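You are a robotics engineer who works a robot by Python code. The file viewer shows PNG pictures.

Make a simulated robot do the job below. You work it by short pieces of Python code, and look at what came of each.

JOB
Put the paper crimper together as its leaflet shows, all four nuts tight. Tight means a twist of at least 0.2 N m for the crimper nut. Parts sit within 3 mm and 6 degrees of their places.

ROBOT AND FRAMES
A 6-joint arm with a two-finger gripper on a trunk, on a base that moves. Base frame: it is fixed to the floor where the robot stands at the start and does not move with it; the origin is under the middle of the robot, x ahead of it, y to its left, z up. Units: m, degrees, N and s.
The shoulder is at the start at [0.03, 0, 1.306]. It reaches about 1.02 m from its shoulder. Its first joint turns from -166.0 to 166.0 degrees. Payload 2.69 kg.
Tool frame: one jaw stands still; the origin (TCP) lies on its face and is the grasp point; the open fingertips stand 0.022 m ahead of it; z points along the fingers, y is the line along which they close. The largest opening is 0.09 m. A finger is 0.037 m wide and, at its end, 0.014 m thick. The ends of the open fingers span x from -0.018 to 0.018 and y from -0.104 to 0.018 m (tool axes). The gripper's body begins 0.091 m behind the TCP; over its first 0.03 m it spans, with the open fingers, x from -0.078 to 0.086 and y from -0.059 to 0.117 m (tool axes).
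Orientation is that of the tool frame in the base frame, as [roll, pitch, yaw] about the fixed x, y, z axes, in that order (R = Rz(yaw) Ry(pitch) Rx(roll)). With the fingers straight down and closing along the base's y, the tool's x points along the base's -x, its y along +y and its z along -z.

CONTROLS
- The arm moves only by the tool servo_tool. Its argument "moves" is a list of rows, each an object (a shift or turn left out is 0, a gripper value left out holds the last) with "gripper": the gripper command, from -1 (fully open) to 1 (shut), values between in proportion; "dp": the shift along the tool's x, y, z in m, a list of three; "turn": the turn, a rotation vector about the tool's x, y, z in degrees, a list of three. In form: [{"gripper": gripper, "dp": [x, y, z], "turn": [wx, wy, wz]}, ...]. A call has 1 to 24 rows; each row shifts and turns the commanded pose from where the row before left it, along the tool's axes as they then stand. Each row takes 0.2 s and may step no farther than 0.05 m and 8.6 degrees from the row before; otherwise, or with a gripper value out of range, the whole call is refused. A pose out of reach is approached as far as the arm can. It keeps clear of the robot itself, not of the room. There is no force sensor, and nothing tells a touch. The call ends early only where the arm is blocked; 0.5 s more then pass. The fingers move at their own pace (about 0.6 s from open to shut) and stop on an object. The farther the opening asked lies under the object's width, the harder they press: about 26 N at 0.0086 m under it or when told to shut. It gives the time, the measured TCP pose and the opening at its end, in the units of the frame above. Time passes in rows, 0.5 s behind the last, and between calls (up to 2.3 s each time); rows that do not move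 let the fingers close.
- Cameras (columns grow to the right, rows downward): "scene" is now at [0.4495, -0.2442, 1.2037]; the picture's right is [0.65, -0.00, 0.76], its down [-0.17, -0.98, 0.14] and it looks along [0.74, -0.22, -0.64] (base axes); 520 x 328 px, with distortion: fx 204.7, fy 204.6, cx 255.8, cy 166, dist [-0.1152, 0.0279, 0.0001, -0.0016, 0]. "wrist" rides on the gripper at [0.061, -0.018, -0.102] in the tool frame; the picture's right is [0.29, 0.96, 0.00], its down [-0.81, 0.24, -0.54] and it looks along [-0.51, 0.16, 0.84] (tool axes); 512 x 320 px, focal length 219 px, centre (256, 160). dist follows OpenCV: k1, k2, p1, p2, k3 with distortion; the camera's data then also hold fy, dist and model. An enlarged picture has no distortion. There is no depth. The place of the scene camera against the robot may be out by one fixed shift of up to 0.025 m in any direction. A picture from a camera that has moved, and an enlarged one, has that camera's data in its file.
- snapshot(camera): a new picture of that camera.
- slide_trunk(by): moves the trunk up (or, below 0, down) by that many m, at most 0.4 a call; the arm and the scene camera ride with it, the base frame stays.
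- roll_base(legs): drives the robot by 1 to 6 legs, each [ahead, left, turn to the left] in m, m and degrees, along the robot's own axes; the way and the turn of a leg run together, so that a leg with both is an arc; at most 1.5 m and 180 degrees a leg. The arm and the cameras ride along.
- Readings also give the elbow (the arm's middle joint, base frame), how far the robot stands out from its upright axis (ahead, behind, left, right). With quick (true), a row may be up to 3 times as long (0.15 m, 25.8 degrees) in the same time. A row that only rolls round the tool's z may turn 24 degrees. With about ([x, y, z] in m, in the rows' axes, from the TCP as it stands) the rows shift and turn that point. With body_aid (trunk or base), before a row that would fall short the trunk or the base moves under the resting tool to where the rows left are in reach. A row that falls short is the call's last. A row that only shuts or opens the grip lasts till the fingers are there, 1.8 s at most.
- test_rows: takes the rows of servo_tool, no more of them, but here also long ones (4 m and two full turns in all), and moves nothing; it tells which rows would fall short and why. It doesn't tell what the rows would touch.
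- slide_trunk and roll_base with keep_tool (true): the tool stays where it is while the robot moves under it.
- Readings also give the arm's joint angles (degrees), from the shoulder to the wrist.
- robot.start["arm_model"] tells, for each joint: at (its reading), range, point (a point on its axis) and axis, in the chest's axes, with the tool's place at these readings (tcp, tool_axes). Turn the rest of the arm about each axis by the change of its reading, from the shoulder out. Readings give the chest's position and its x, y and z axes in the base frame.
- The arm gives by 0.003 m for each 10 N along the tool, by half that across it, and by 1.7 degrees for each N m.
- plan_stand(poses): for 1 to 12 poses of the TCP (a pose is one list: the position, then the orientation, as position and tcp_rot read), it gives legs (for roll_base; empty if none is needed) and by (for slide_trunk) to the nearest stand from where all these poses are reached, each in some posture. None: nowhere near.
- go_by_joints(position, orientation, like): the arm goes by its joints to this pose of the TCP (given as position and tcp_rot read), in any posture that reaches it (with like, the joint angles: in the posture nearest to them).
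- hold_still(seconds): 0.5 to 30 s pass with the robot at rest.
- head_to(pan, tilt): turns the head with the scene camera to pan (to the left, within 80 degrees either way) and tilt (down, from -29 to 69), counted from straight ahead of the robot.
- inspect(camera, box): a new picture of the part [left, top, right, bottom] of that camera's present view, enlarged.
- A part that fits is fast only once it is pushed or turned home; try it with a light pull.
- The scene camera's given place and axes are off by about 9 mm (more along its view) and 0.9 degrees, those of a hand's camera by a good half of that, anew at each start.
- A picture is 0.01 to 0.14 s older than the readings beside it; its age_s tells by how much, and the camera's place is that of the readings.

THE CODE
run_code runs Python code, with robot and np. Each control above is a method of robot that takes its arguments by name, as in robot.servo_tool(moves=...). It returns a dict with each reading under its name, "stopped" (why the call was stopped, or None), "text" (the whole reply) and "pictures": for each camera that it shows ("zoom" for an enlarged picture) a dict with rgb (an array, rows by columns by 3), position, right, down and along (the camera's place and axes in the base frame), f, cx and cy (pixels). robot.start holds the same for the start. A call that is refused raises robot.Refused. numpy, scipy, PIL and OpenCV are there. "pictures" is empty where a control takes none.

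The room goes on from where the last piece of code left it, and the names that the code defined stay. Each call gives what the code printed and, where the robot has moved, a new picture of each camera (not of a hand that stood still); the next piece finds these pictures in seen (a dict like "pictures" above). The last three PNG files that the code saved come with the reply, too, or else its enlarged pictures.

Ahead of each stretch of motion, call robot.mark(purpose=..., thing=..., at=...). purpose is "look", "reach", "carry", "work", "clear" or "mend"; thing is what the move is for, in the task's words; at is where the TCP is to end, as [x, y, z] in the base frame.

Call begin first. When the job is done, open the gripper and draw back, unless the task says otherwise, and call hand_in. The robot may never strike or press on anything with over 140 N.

Request:
begin()

```text
The code runs in /workdir/runs/start0.
t: 0.0
position: [0.351, -0.3294, 1.125]
tcp_rot: [180.0, -0.1, -180.0]
opening: 0.0903
joint angles: [45.9, 26.0, 0.0, 119.7, 0.0, 34.2, -45.9]
elbow: [0.1788, -0.1518, 1.6553]
trunk travel left (down, up): [-0.374, 0.166]
robot x, y, heading: [0.0017, -0.0008, -0.1]
stands out: [0.444, 0.27, 0.27, 0.437]
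chest position: [0.0033, -0.0028, 1.3051]
chest axes: [[1.0, 0.0, -0.0021], [0.0, 1.0, 0.0017], [0.0021, -0.0017, 1.0]]
head pan, tilt: [-49.4, 12.8]
at 0 s; pictures: scene, wrist
```

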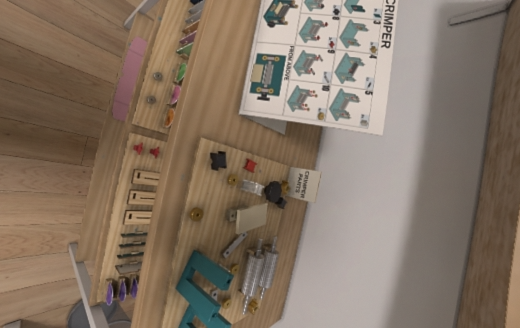

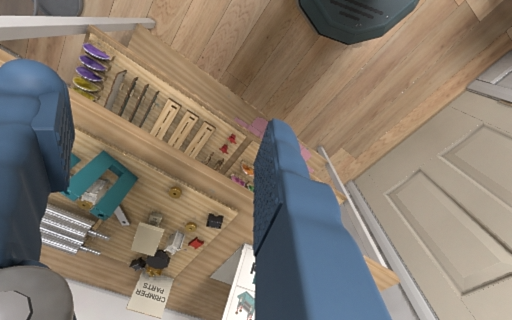

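```python
print(robot.start.keys())
for k,v in robot.start.items():
    if k not in ('pictures',): print(k, v)
for c,p in robot.start['pictures'].items():
    print(c, {k:(v if k!='rgb' else v.shape) for k,v in p.items()})
r=robot.inspect(camera='scene', box=[230,0,400,140])
print(r['text'])
print({k:(v if k!='rgb' else v.shape) for k,v in r['pictures']['zoom'].items()})
r2=robot.inspect(camera='scene', box=[160,130,330,328])
```

```text
dict_keys(['stopped', 'text', 't', 'position', 'tcp_rot', 'opening', 'joint angles', 'elbow', 'trunk travel left (down, up)', 'robot x, y, heading', 'stands out', 'chest position', 'chest axes', 'head pan, tilt', 'pictures', 'arm_model'])
stopped None
text t: 0.0
position: [0.351, -0.3294, 1.125]
tcp_rot: [180.0, -0.1, -180.0]
opening: 0.0903
joint angles: [45.9, 26.0, 0.0, 119.7, 0.0, 34.2, -45.9]
elbow: [0.1788, -0.1518, 1.6553]
trunk travel left (down, up): [-0.374, 0.166]
robot x, y, heading: [0.0017, -0.0008, -0.1]
stands out: [0.444, 0.27, 0.27, 0.437]
chest position: [0.0033, -0.0028, 1.3051]
chest axes: [[1.0, 0.0, -0.0021], [0.0, 1.0, 0.0017], [0.0021, -0.0017, 1.0]]
head pan, tilt: [-49.4, 12.8]
t 0.0
position [0.351, -0.3294, 1.125]
tcp_rot [180.0, -0.1, -180.0]
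opening 0.0903
joint angles [45.9, 26.0, 0.0, 119.7, 0.0, 34.2, -45.9]
elbow [0.1788, -0.1518, 1.6553]
trunk travel left (down, up) [-0.374, 0.166]
robot x, y, heading [0.0017, -0.0008, -0.1]
stands out [0.444, 0.27, 0.27, 0.437]
chest position [0.0033, -0.0028, 1.3051]
chest axes [[1.0, 0.0, -0.0021], [0.0, 1.0, 0.0017], [0.0021, -0.0017, 1.0]]
head pan, tilt [-49.4, 12.8]
arm_model {'at': [45.88, 26.03, 0.0, 119.73, 0.02, 34.16, -45.9], 'range': [[-164.0, 164.0], [-84.0, 118.0], [0.0, 0.0], [2.0, 147.0], [-164.0, 164.0], [-115.0, 115.0], [-172.0, 172.0]], 'point': [[0.0277, 0.002, -0.1724], [0.0273, 0.0023, 0.0007], [0.0643, -0.0359, 0.1102], [0.1752, -0.1504, 0.3484], [0.2451, -0.2224, 0.2719], [0.3452, -0.3256, 0.0618], [0.3455, -0.3258, -0.0082]], 'axis': [[0.0021, -0.0017, -1.0], [0.7179, 0.6962, 0.0003], [0.0, 0.0, 0.0], [0.7179, 0.6962, 0.0003], [0.3934, -0.4054, -0.8252], [0.7181, 0.696, 0.0004], [0.0032, -0.0026, -1.0]], 'slides': [False, False, False, False, False, False, False], 'tcp': [0.346, -0.3262, -0.1762], 'tool_axes': [[-1.0, -0.0001, -0.0032], [-0.0001, 1.0, -0.0026], [0.0032, -0.0026, -1.0]]}
scene {'position': array([ 0.4495, -0.2442,  1.2037]), 'right': array([ 6.514e-01, -6.000e-04,  7.587e-01]), 'down': array([-0.1685, -0.9751,  0.1439]), 'along': array([ 0.7398, -0.2216, -0.6353]), 'f': 204.7, 'cx': 255.8, 'cy': 166.0, 'fy': 204.6, 'dist': array([-1.152e-01,  2.790e-02,  1.000e-04, -1.600e-03,  0.000e+00]), 'model': 'radial', 'age_s': 0.105, 'rgb': (328, 520, 3)}
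wrist {'position': array([ 0.289 , -0.3504,  1.2266]), 'right': array([-0.2891,  0.9573,  0.0026]), 'down': array([0.8092, 0.2429, 0.535 ]), 'along': array([ 0.5115,  0.1568, -0.8448]), 'f': 219.3, 'cx': 256.0, 'cy': 160.0, 'age_s': 0.107, 'rgb': (320, 512, 3)}
2.03 times; it has an f, cx and cy of its own
{'position': array([ 0.4495, -0.2442,  1.2037]), 'right': array([ 6.514e-01, -6.000e-04,  7.587e-01]), 'down': array([-0.1685, -0.9751,  0.1439]), 'along': array([ 0.7398, -0.2216, -0.6353]), 'f': 416.5, 'cx': 122.2, 'cy': 380.4, 'age_s': 0.105, 'rgb': (327, 520, 3)}
at 0 s; pictures: 002_zoom.png, 003_zoom.png
```

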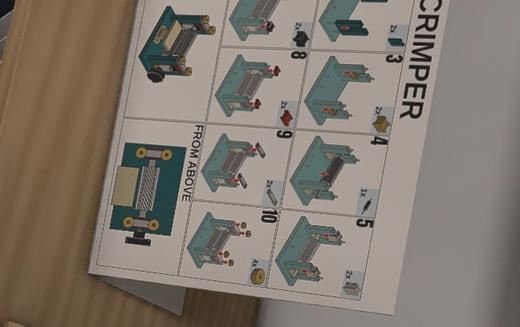

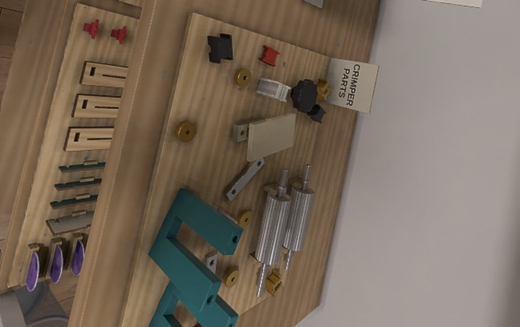

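```python
import cv2, os
from PIL import Image
from scipy.spatial.transform import Rotation as Rot
def save(img,name):
    Image.fromarray(np.ascontiguousarray(img).astype(np.uint8)).save(name)
def cam(p):
    return {k:(v if k!='rgb' else v.shape) for k,v in p.items()}
robot.mark(purpose='look', thing='leaflet', at=[0.351,-0.329,1.125])
r=robot.head_to(pan=-20, tilt=12.8)
print(r['text'])
s=robot.snapshot(camera='scene')
print(cam(s['pictures']['scene']))
```

```text
t: 1.3
position: [0.3512, -0.3295, 1.1246]
tcp_rot: [179.9, -0.1, -180.0]
opening: 0.0903
joint angles: [45.9, 26.1, 0.0, 119.6, 0.0, 34.2, -45.9]
elbow: [0.1777, -0.1535, 1.6525]
trunk travel left (down, up): [-0.374, 0.166]
robot x, y, heading: [0.0017, -0.0008, -0.1]
stands out: [0.422, 0.27, 0.27, 0.438]
chest position: [0.0033, -0.0027, 1.3051]
chest axes: [[1.0, 0.0, -0.0021], [0.0, 1.0, 0.0017], [0.0021, -0.0017, 1.0]]
head pan, tilt: [-20.0, 12.8]
{'position': array([ 0.3954, -0.2443,  1.1658]), 'right': array([ 9.404e-01, -5.000e-04,  3.400e-01]), 'down': array([-0.0754, -0.9754,  0.2072]), 'along': array([ 0.3315, -0.2205, -0.9173]), 'f': 204.7, 'cx': 255.8, 'cy': 166.0, 'fy': 204.6, 'dist': array([-1.152e-01,  2.790e-02,  1.000e-04, -1.600e-03,  0.000e+00]), 'model': 'radial', 'age_s': 0.108, 'rgb': (328, 520, 3)}
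at 1 s; pictures: scene, wrist
```

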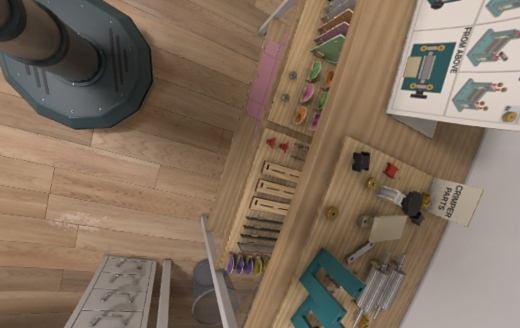

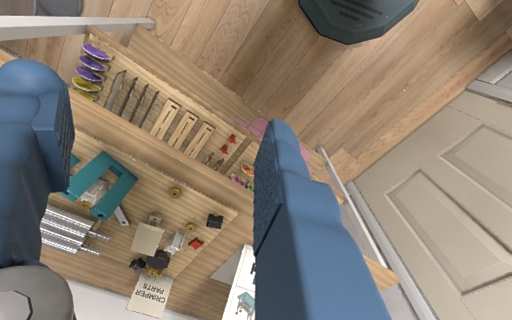

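```python
r=robot.head_to(pan=-60, tilt=-22)
print(r['text'])
s=robot.snapshot(camera='scene')
print(cam(s['pictures']['scene']))
```

```text
t: 2.8
position: [0.3512, -0.3295, 1.1246]
tcp_rot: [179.9, -0.1, -180.0]
opening: 0.0903
joint angles: [45.9, 26.1, 0.0, 119.6, 0.0, 34.2, -45.9]
elbow: [0.1777, -0.1535, 1.6525]
trunk travel left (down, up): [-0.374, 0.166]
robot x, y, heading: [0.0017, -0.0008, -0.1]
stands out: [0.439, 0.27, 0.27, 0.438]
chest position: [0.0033, -0.0027, 1.3051]
chest axes: [[1.0, 0.0, -0.0021], [0.0, 1.0, 0.0017], [0.0021, -0.0017, 1.0]]
head pan, tilt: [-59.9, -22.0]
{'position': array([ 0.4454, -0.1694,  1.2335]), 'right': array([ 0.5028, -0.0015,  0.8644]), 'down': array([ 0.3242, -0.9267, -0.1902]), 'along': array([ 0.8013,  0.3759, -0.4654]), 'f': 204.7, 'cx': 255.8, 'cy': 166.0, 'fy': 204.6, 'dist': array([-1.152e-01,  2.790e-02,  1.000e-04, -1.600e-03,  0.000e+00]), 'model': 'radial', 'age_s': 0.107, 'rgb': (328, 520, 3)}
at 3 s; pictures: scene, wrist
```

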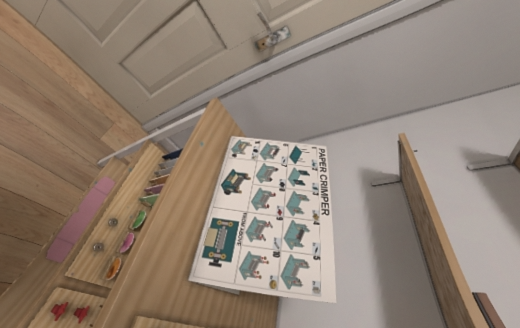

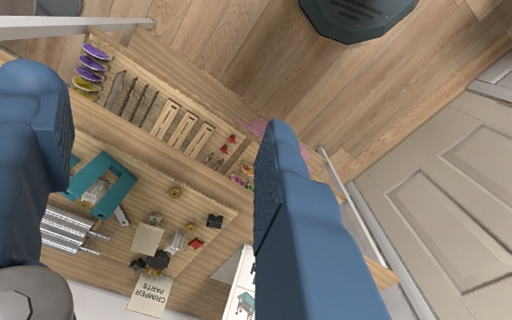

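```python
def proj(p, X):
    X=np.asarray(X,float); d=X-p['position']
    x=d@p['right']; y=d@p['down']; z=d@p['along']
    x=x/z; y=y/z
    if 'dist' in p and p['dist'] is not None:
        k1,k2,p1,p2,k3=p['dist']; r2=x*x+y*y
        s=1+k1*r2+k2*r2*r2+k3*r2**3
        x,y=x*s+2*p1*x*y+p2*(r2+2*x*x), y*s+p1*(r2+2*y*y)+2*p2*x*y
    return np.stack([p['f']*x+p['cx'], p.get('fy',p['f'])*y+p['cy']],-1), z
def ray(p,u,v):
    if 'dist' in p and p['dist'] is not None:
        K=np.array([[p['f'],0,p['cx']],[0,p.get('fy',p['f']),p['cy']],[0,0,1]])
        xy=cv2.undistortPointsIter(np.array([[[u,v]]],float),K,np.array(p['dist']),None,None,(3,50,1e-9))[0,0]
    else:
        xy=[(u-p['cx'])/p['f'],(v-p['cy'])/p.get('fy',p['f'])]
    d=xy[0]*p['right']+xy[1]*p['down']+p['along']
    return d/np.linalg.norm(d)
def onz(p,u,v,z):
    d=ray(p,u,v); return p['position']+d*(z-p['position'][2])/d[2]
def tiles(camera,box,zoom=6,ov=0.82):
    W,H=(520,328) if camera=='scene' else (512,320)
    w,h=W/zoom,H/zoom
    nx=max(1,int(np.ceil((box[2]-box[0]-w)/(w*ov)))+1); ny=max(1,int(np.ceil((box[3]-box[1]-h)/(h*ov)))+1)
    out=[]
    for x in (np.linspace(box[0],box[2]-w,nx) if nx>1 else [(box[0]+box[2]-w)/2]):
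        for y in (np.linspace(box[1],box[3]-h,ny) if ny>1 else [(box[1]+box[3]-h)/2]):
            x=min(max(x,0),W-w); y=min(max(y,0),H-h)
            r=robot.inspect(camera=camera,box=[int(round(x)),int(round(y)),int(round(x+w)),int(round(y+h))])
            out.append(r['pictures']['zoom'])
    return out
def render(ts,pts):
    acc=np.zeros(pts.shape[:2]+(3,),np.float32); ws=np.zeros(pts.shape[:2],np.float32)
    for p in ts:
        uv,z=proj(p,pts); uv=uv.astype(np.float32)
        H,W=p['rgb'].shape[:2]
        w=np.minimum(np.minimum(uv[...,0],W-1-uv[...,0]),np.minimum(uv[...,1],H-1-uv[...,1]))
        w=np.clip(w,0,30)*(z>0)
        if w.max()<=0: continue
        im=cv2.remap(p['rgb'],uv[...,0],uv[...,1],cv2.INTER_CUBIC).astype(np.float32)
        acc+=im*w[...,None]; ws+=w
    return np.clip(acc/np.maximum(ws,1e-6)[...,None],0,255).astype(np.uint8)
def vcam(pos,look,f,W,H,up=(0,0,1)):
    a=np.array(look,float); a/=np.linalg.norm(a)
    r=np.cross(a,up); r/=np.linalg.norm(r); d=np.cross(a,r)
    return dict(position=np.array(pos,float),right=r,down=d,along=a,f=f,cx=W/2,cy=H/2,W=W,H=H)
def vrender(ts,v):
    U,V=np.meshgrid(np.arange(v['W']),np.arange(v['H']))
    pts=v['position']+((U-v['cx'])/v['f'])[...,None]*v['right']+((V-v['cy'])/v['f'])[...,None]*v['down']+v['along']
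    v['rgb']=render(ts,pts); return v
S=s['pictures']['scene']
import time
t0=time.time()
ts_leaf=tiles('scene',[180,128,345,310])
print(len(ts_leaf),time.time()-t0, cam(ts_leaf[0]))
v=vrender(ts_leaf,vcam(S['position'],ray(S,262,220),1300,1400,1100))
save(v['rgb'],'leaf.png')
```

```text
12 3.1124870777130127 {'position': array([ 0.4454, -0.1694,  1.2335]), 'right': array([ 0.5028, -0.0015,  0.8644]), 'down': array([ 0.3242, -0.9267, -0.1902]), 'along': array([ 0.8013,  0.3759, -0.4654]), 'f': 1197.0, 'cx': 452.6, 'cy': 226.4, 'age_s': 0.107, 'rgb': (327, 520, 3)}
at 3 s; pictures: leaf.png
```

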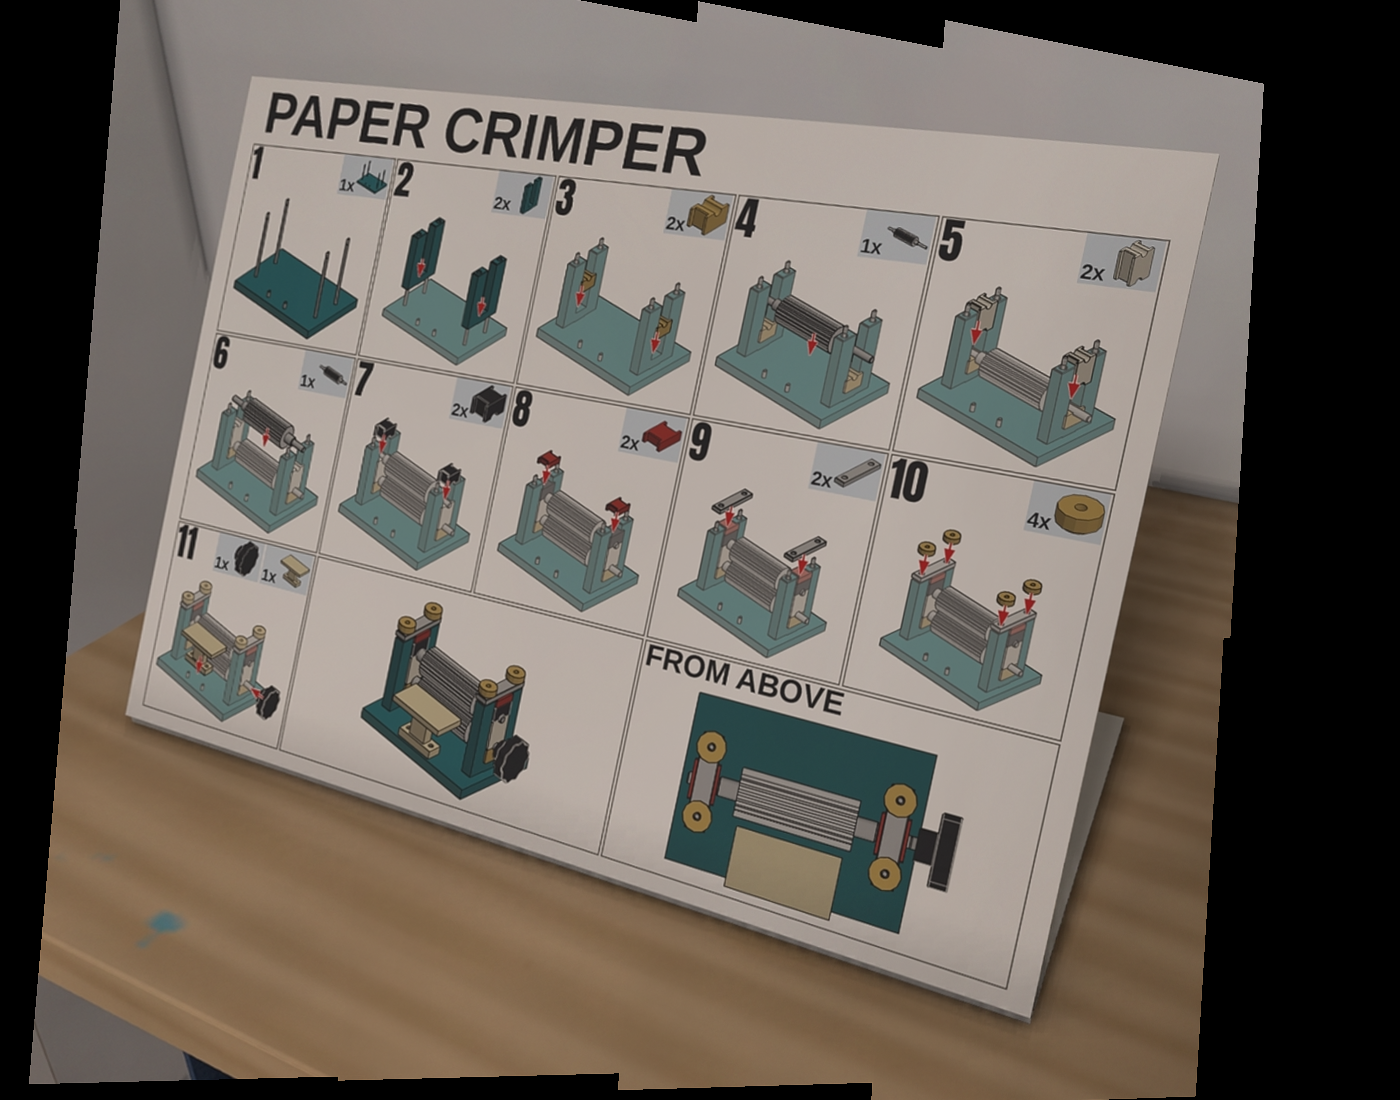

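```python
src=np.float32([[251,76],[1219,153],[1030,1019],[126,714]])
W,H=2400,1650
Hm=cv2.getPerspectiveTransform(np.float32([[0,0],[W,0],[W,H],[0,H]]),src)
U,V=np.meshgrid(np.arange(W),np.arange(H))
q=cv2.perspectiveTransform(np.stack([U,V],-1).astype(np.float32),Hm)
pts=v['position']+((q[...,0]-v['cx'])/v['f'])[...,None]*v['right']+((q[...,1]-v['cy'])/v['f'])[...,None]*v['down']+v['along']
leaf=render(ts_leaf,pts)
leaf=np.clip(leaf.astype(float)*1.35,0,255).astype(np.uint8)
save(leaf[150:1130,0:1450],'l1.png'); save(leaf[150:1130,950:],'l2.png'); save(leaf[1080:,:],'l3.png')
```

```text
at 3 s; pictures: l1.png, l2.png
```

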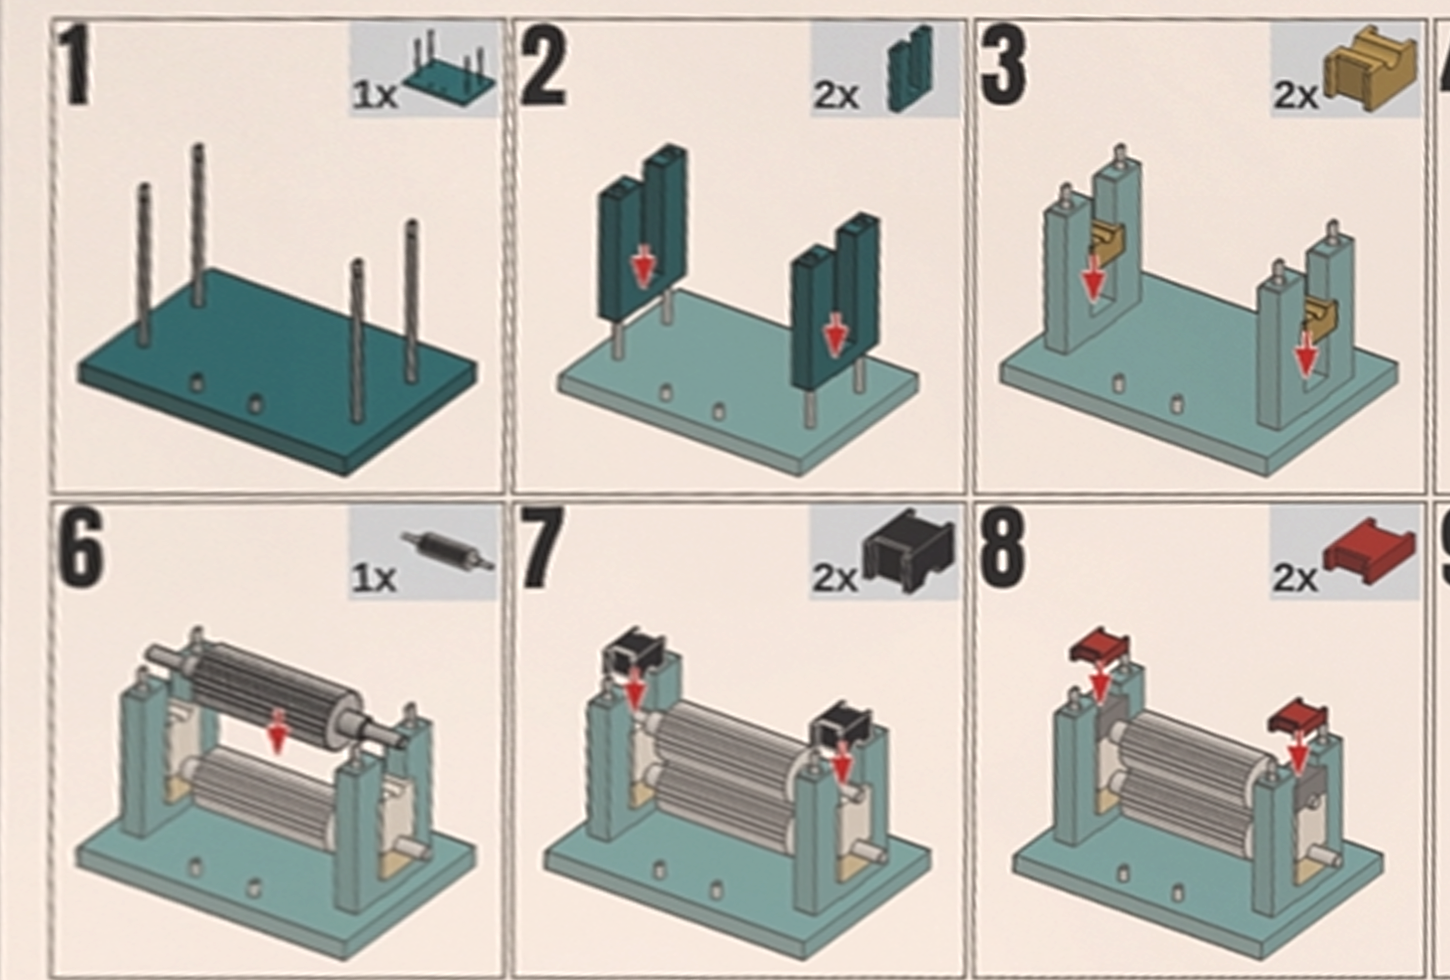

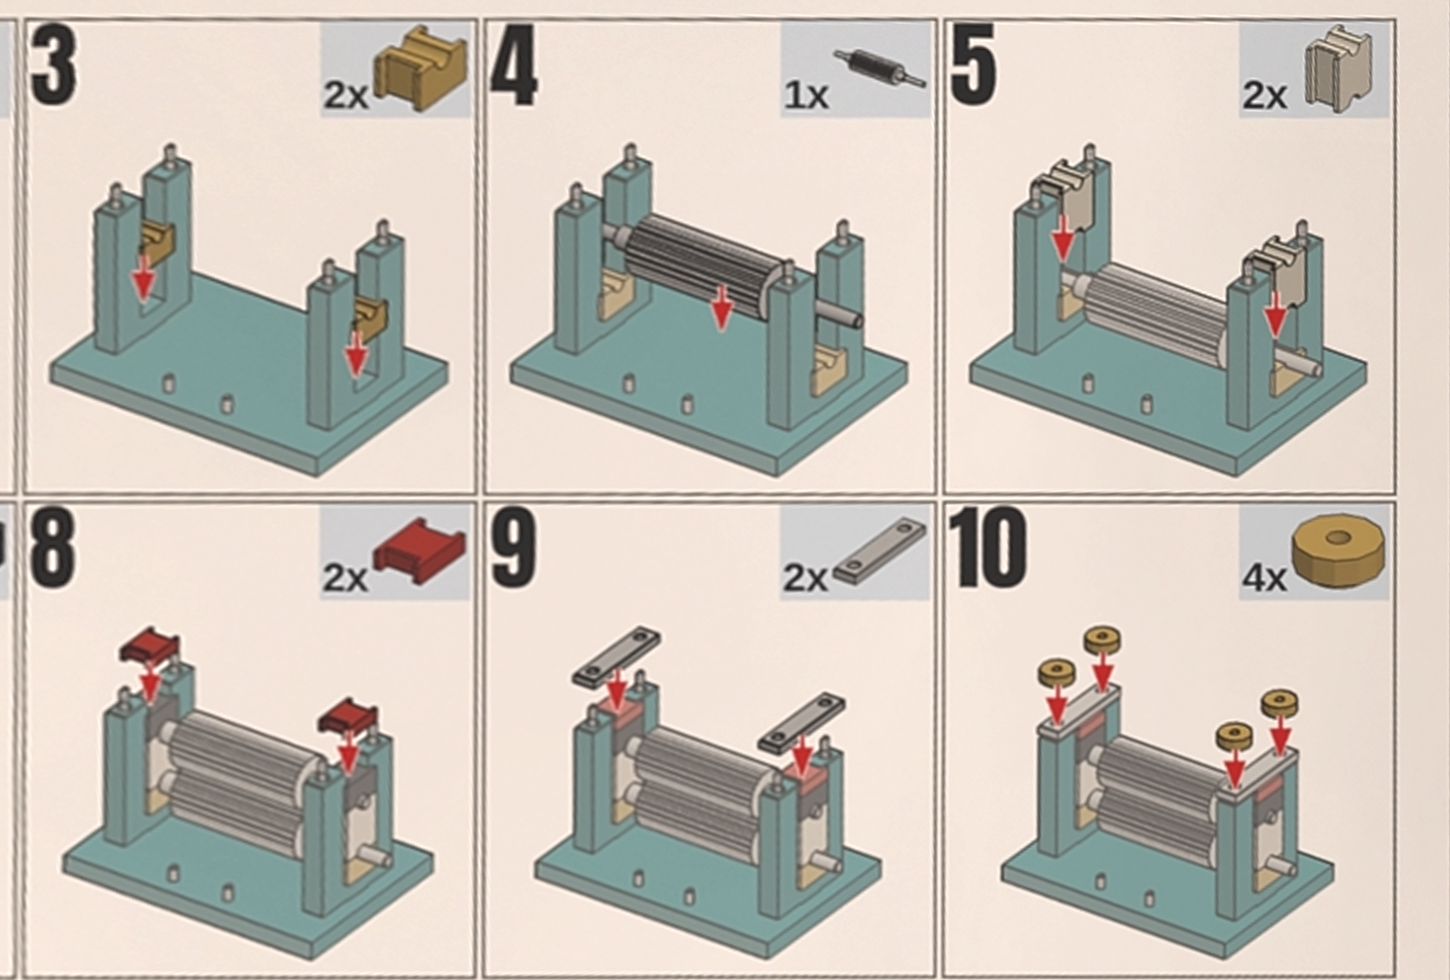

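View /workdir/runs/start0/l3.png

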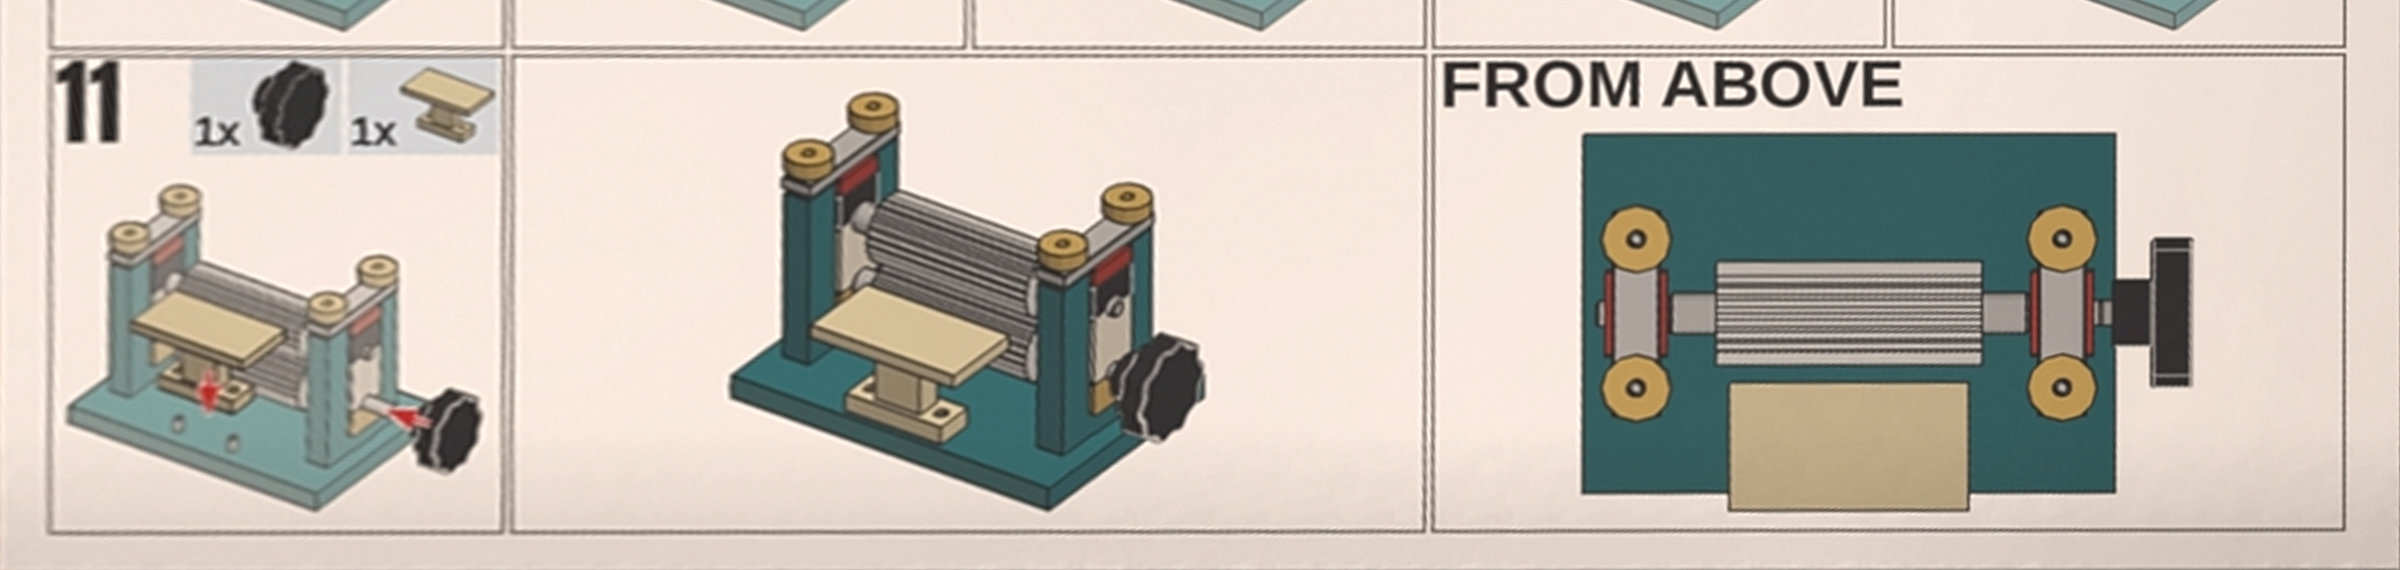

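```python
robot.mark(purpose='look', thing='crimper parts', at=[0.351,-0.329,1.125])
r=robot.head_to(pan=-42, tilt=42)
s=robot.snapshot(camera='scene')
S=s['pictures']['scene']; print(cam(S))
```

```text
{'position': array([ 0.4259, -0.3072,  1.205 ]), 'right': array([ 0.7435, -0.0011,  0.6687]), 'down': array([-0.4469, -0.7448,  0.4956]), 'along': array([ 0.4975, -0.6673, -0.5543]), 'f': 204.7, 'cx': 255.8, 'cy': 166.0, 'fy': 204.6, 'dist': array([-1.152e-01,  2.790e-02,  1.000e-04, -1.600e-03,  0.000e+00]), 'model': 'radial', 'age_s': 0.109, 'rgb': (328, 520, 3)}
at 5 s; pictures: scene, wrist
```

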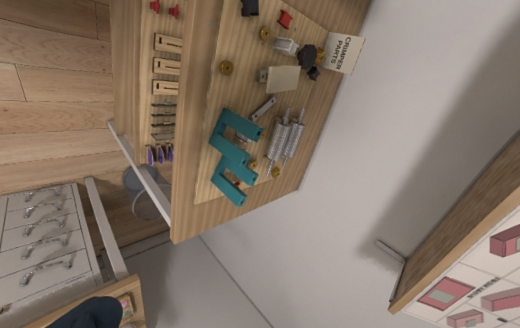

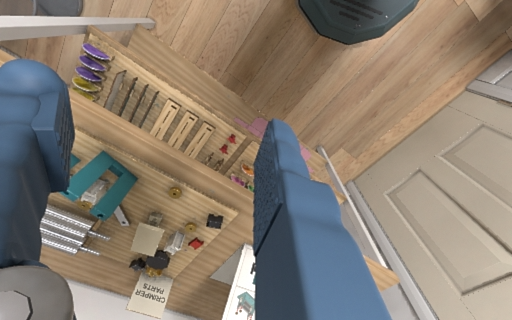

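```python
ts_p0=tiles('scene',[190,0,370,215])
v0=vrender(ts_p0,vcam(S['position'],ray(S,262,100),1300,1500,1000))
save(v0['rgb'],'parts0.png')
```

```text
at 5 s; pictures: parts0.png
```

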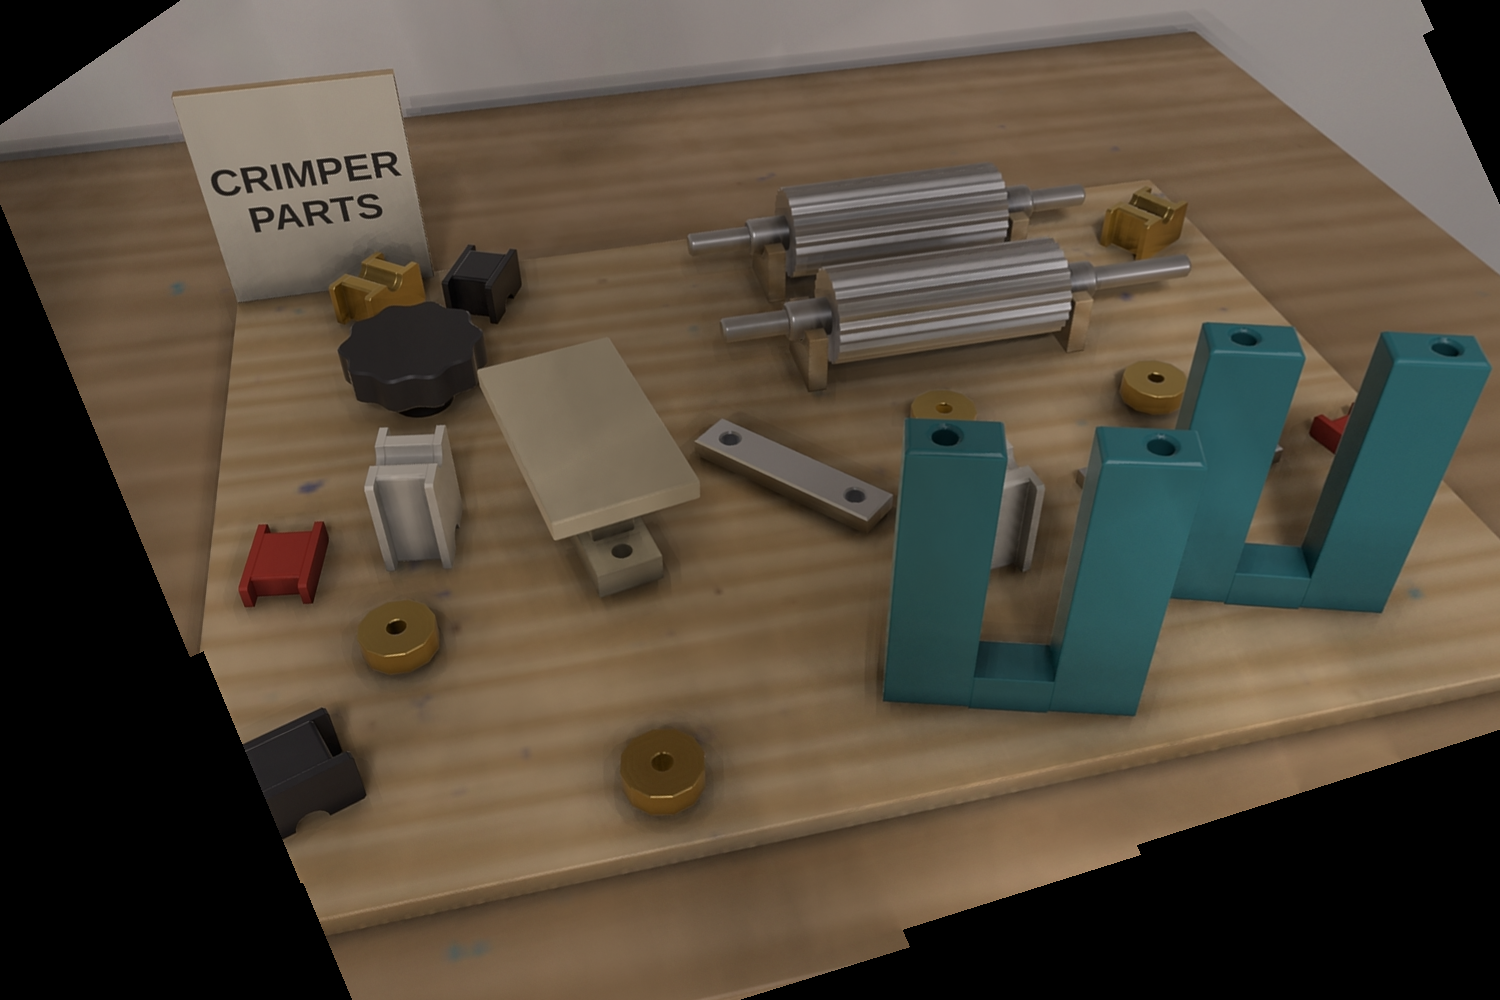

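```python
robot.mark(purpose='look', thing='crimper base', at=[0.351,-0.329,1.125])
r=robot.head_to(pan=30, tilt=62)
s=robot.snapshot(camera='scene')
S=s['pictures']['scene']; print(cam(S))
v1=vrender([S],vcam(S['position'],S['along'],300,900,900))
save(v1['rgb'],'room1.png')
```

```text
{'position': array([ 0.3334, -0.3337,  1.199 ]), 'right': array([ 9.807e-01,  5.000e-04, -1.958e-01]), 'down': array([ 0.164 , -0.5482,  0.8201]), 'along': array([-0.1069, -0.8363, -0.5377]), 'f': 204.7, 'cx': 255.8, 'cy': 166.0, 'fy': 204.6, 'dist': array([-1.152e-01,  2.790e-02,  1.000e-04, -1.600e-03,  0.000e+00]), 'model': 'radial', 'age_s': 0.092, 'rgb': (328, 520, 3)}
at 6 s; pictures: scene, wrist, room1.png
```

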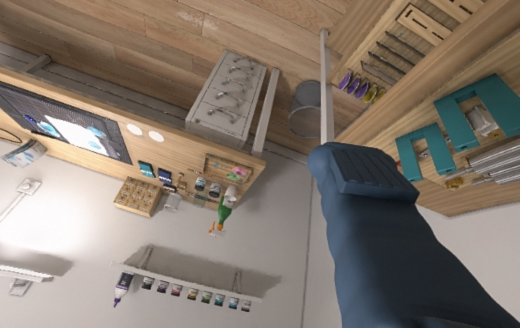

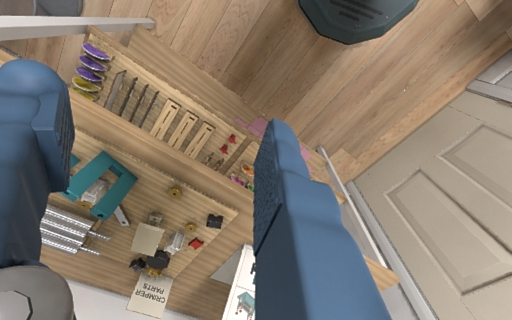

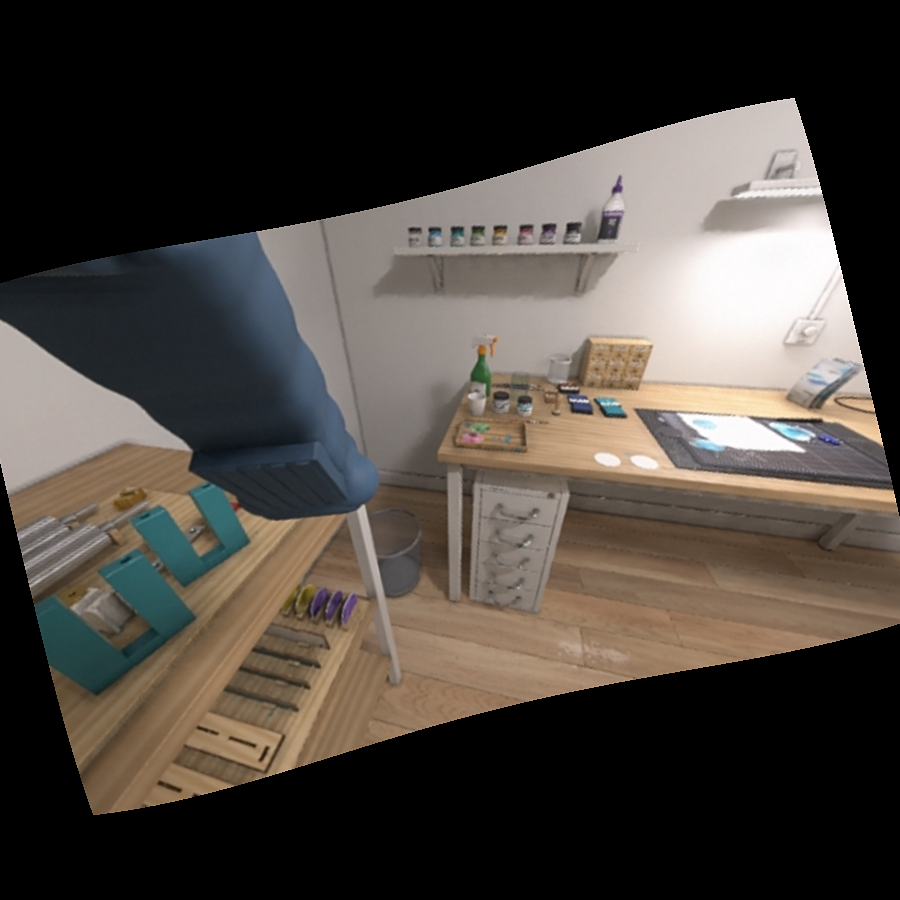

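```python
r=robot.head_to(pan=75, tilt=15)
s=robot.snapshot(camera='scene')
S=s['pictures']['scene']; print(cam(S))
v1=vrender([S],vcam(S['position'],S['along'],300,900,1000))
save(v1['rgb'],'room2.png')
```

```text
{'position': array([ 0.2256, -0.2493,  1.2547]), 'right': array([ 0.2576,  0.0018, -0.9663]), 'down': array([ 0.2492, -0.9663,  0.0647]), 'along': array([-0.9336, -0.2575, -0.2493]), 'f': 204.7, 'cx': 255.8, 'cy': 166.0, 'fy': 204.6, 'dist': array([-1.152e-01,  2.790e-02,  1.000e-04, -1.600e-03,  0.000e+00]), 'model': 'radial', 'age_s': 0.094, 'rgb': (328, 520, 3)}
at 8 s; pictures: scene, wrist, room2.png
```

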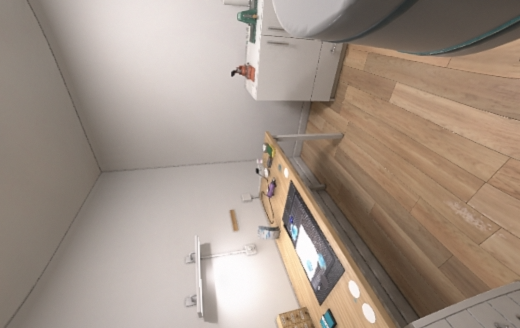

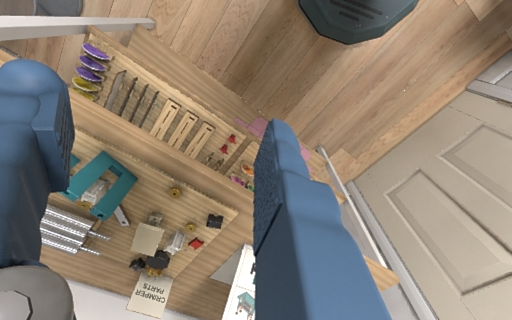

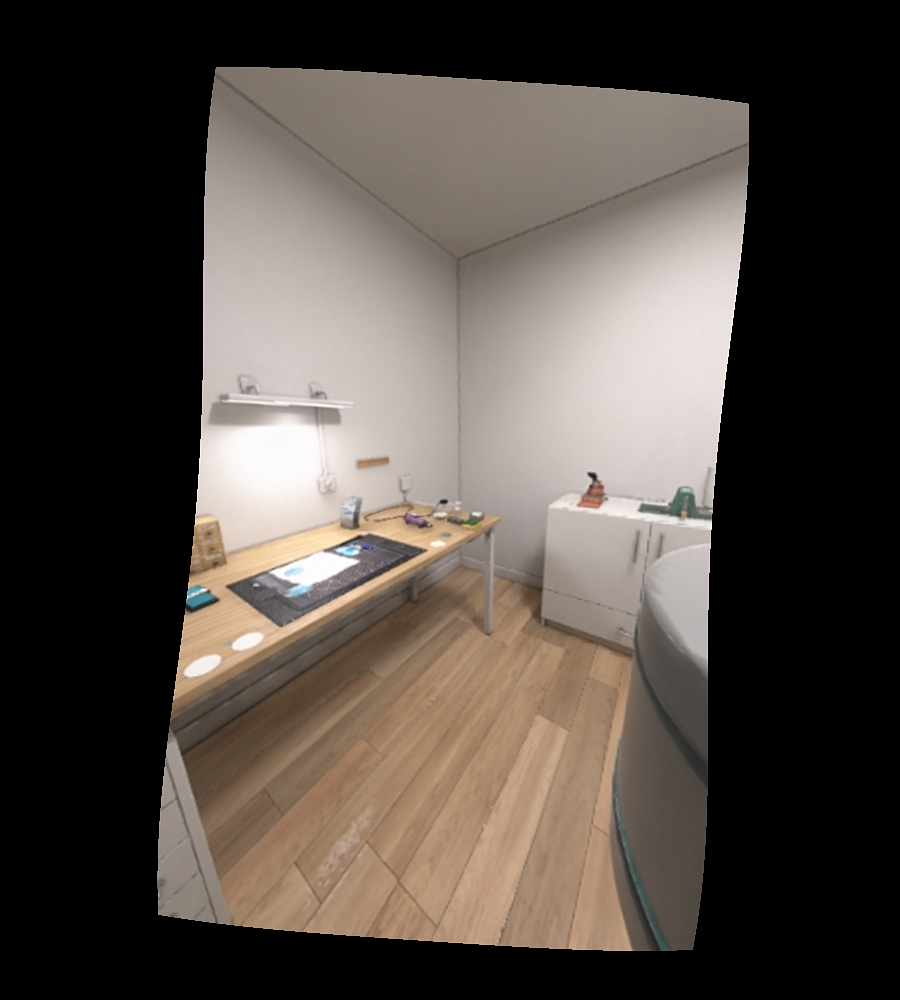

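```python
ts=tiles('scene',[215,0,290,100])
v1=vrender(ts,vcam(S['position'],ray(S,248,40),1300,900,600))
save(v1['rgb'],'cab.png')
r=robot.head_to(pan=60, tilt=-29)
s=robot.snapshot(camera='scene')
S=s['pictures']['scene']; print(cam(S))
v1=vrender([S],vcam(S['position'],S['along'],300,900,1000))
save(v1['rgb'],'room3.png')
```

```text
{'position': array([ 0.2643, -0.1572,  1.2385]), 'right': array([ 0.4975,  0.0016, -0.8674]), 'down': array([-0.4162, -0.8769, -0.2403]), 'along': array([-0.7611,  0.4806, -0.4356]), 'f': 204.7, 'cx': 255.8, 'cy': 166.0, 'fy': 204.6, 'dist': array([-1.152e-01,  2.790e-02,  1.000e-04, -1.600e-03,  0.000e+00]), 'model': 'radial', 'age_s': 0.1, 'rgb': (328, 520, 3)}
at 9 s; pictures: scene, wrist, cab.png, room3.png
```

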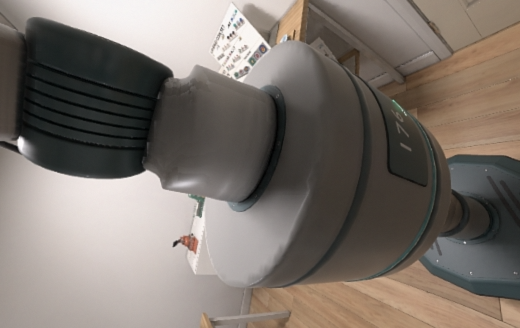

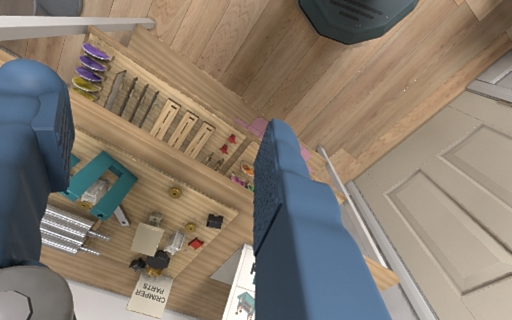

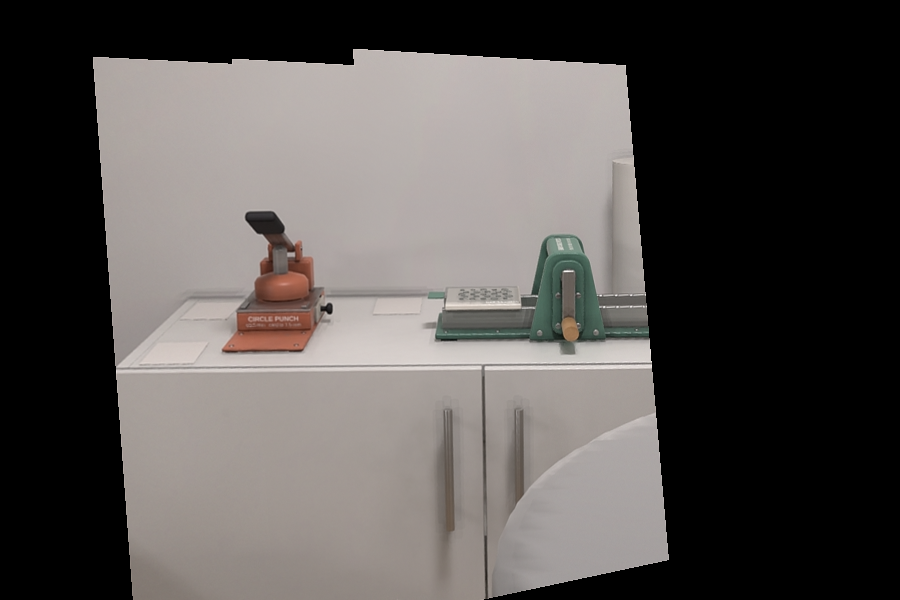

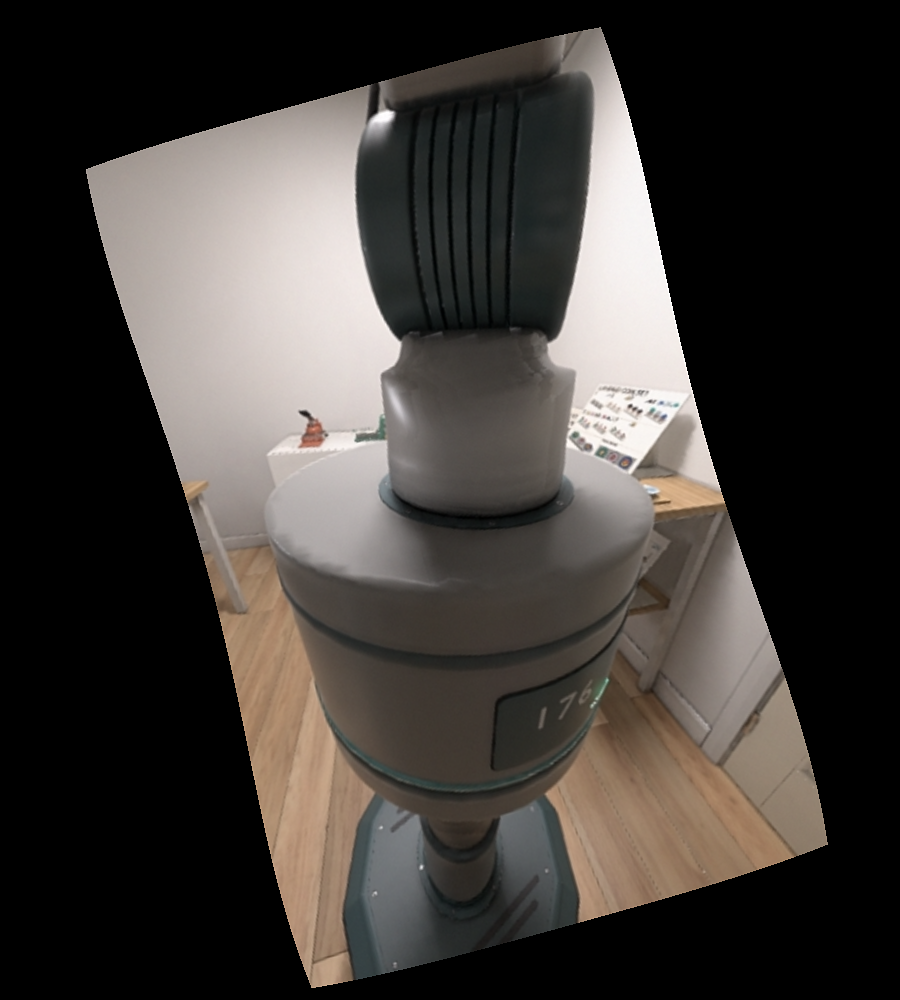

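```python
ts=tiles('scene',[200,0,380,100])
v1=vrender(ts,vcam(S['position'],ray(S,275,45),1200,1200,1000))
save(v1['rgb'],'bench2.png')
```

```text
at 9 s; pictures: bench2.png
```

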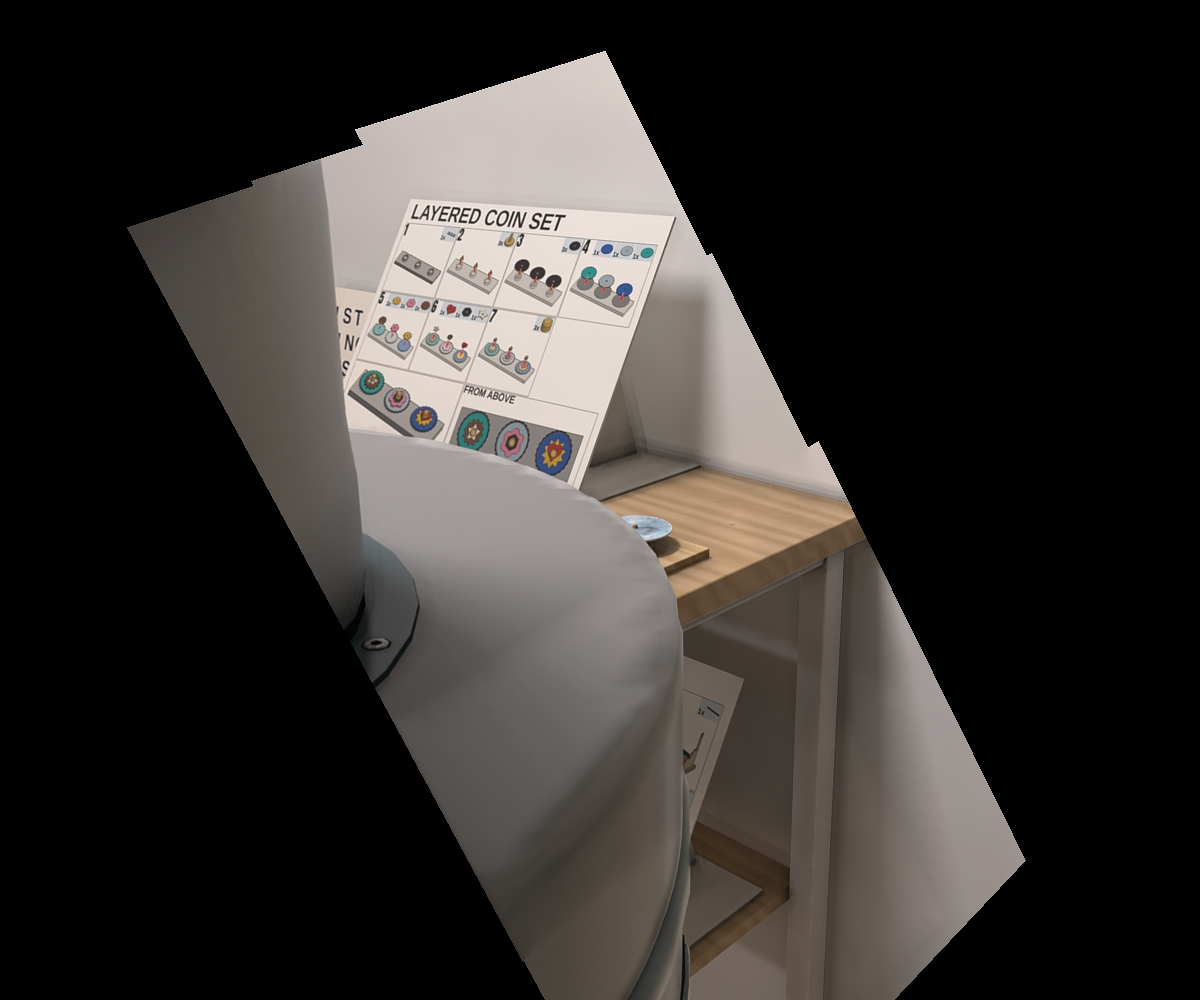

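```python
r=robot.head_to(pan=-80, tilt=22)
s=robot.snapshot(camera='scene')
S=s['pictures']['scene']; print(cam(S))
ts=tiles('scene',[0,0,520,328],zoom=2.5)
v1=vrender(ts,vcam(S['position'],S['along'],450,1000,1500))
save(v1['rgb'],'room4.png')
```

```text
{'position': array([ 0.477 , -0.2652,  1.2656]), 'right': array([ 0.176 , -0.0018,  0.9844]), 'down': array([-0.3685, -0.9274,  0.0642]), 'along': array([ 0.9128, -0.374 , -0.1639]), 'f': 204.7, 'cx': 255.8, 'cy': 166.0, 'fy': 204.6, 'dist': array([-1.152e-01,  2.790e-02,  1.000e-04, -1.600e-03,  0.000e+00]), 'model': 'radial', 'age_s': 0.09, 'rgb': (328, 520, 3)}
at 12 s; pictures: scene, wrist, room4.png
```

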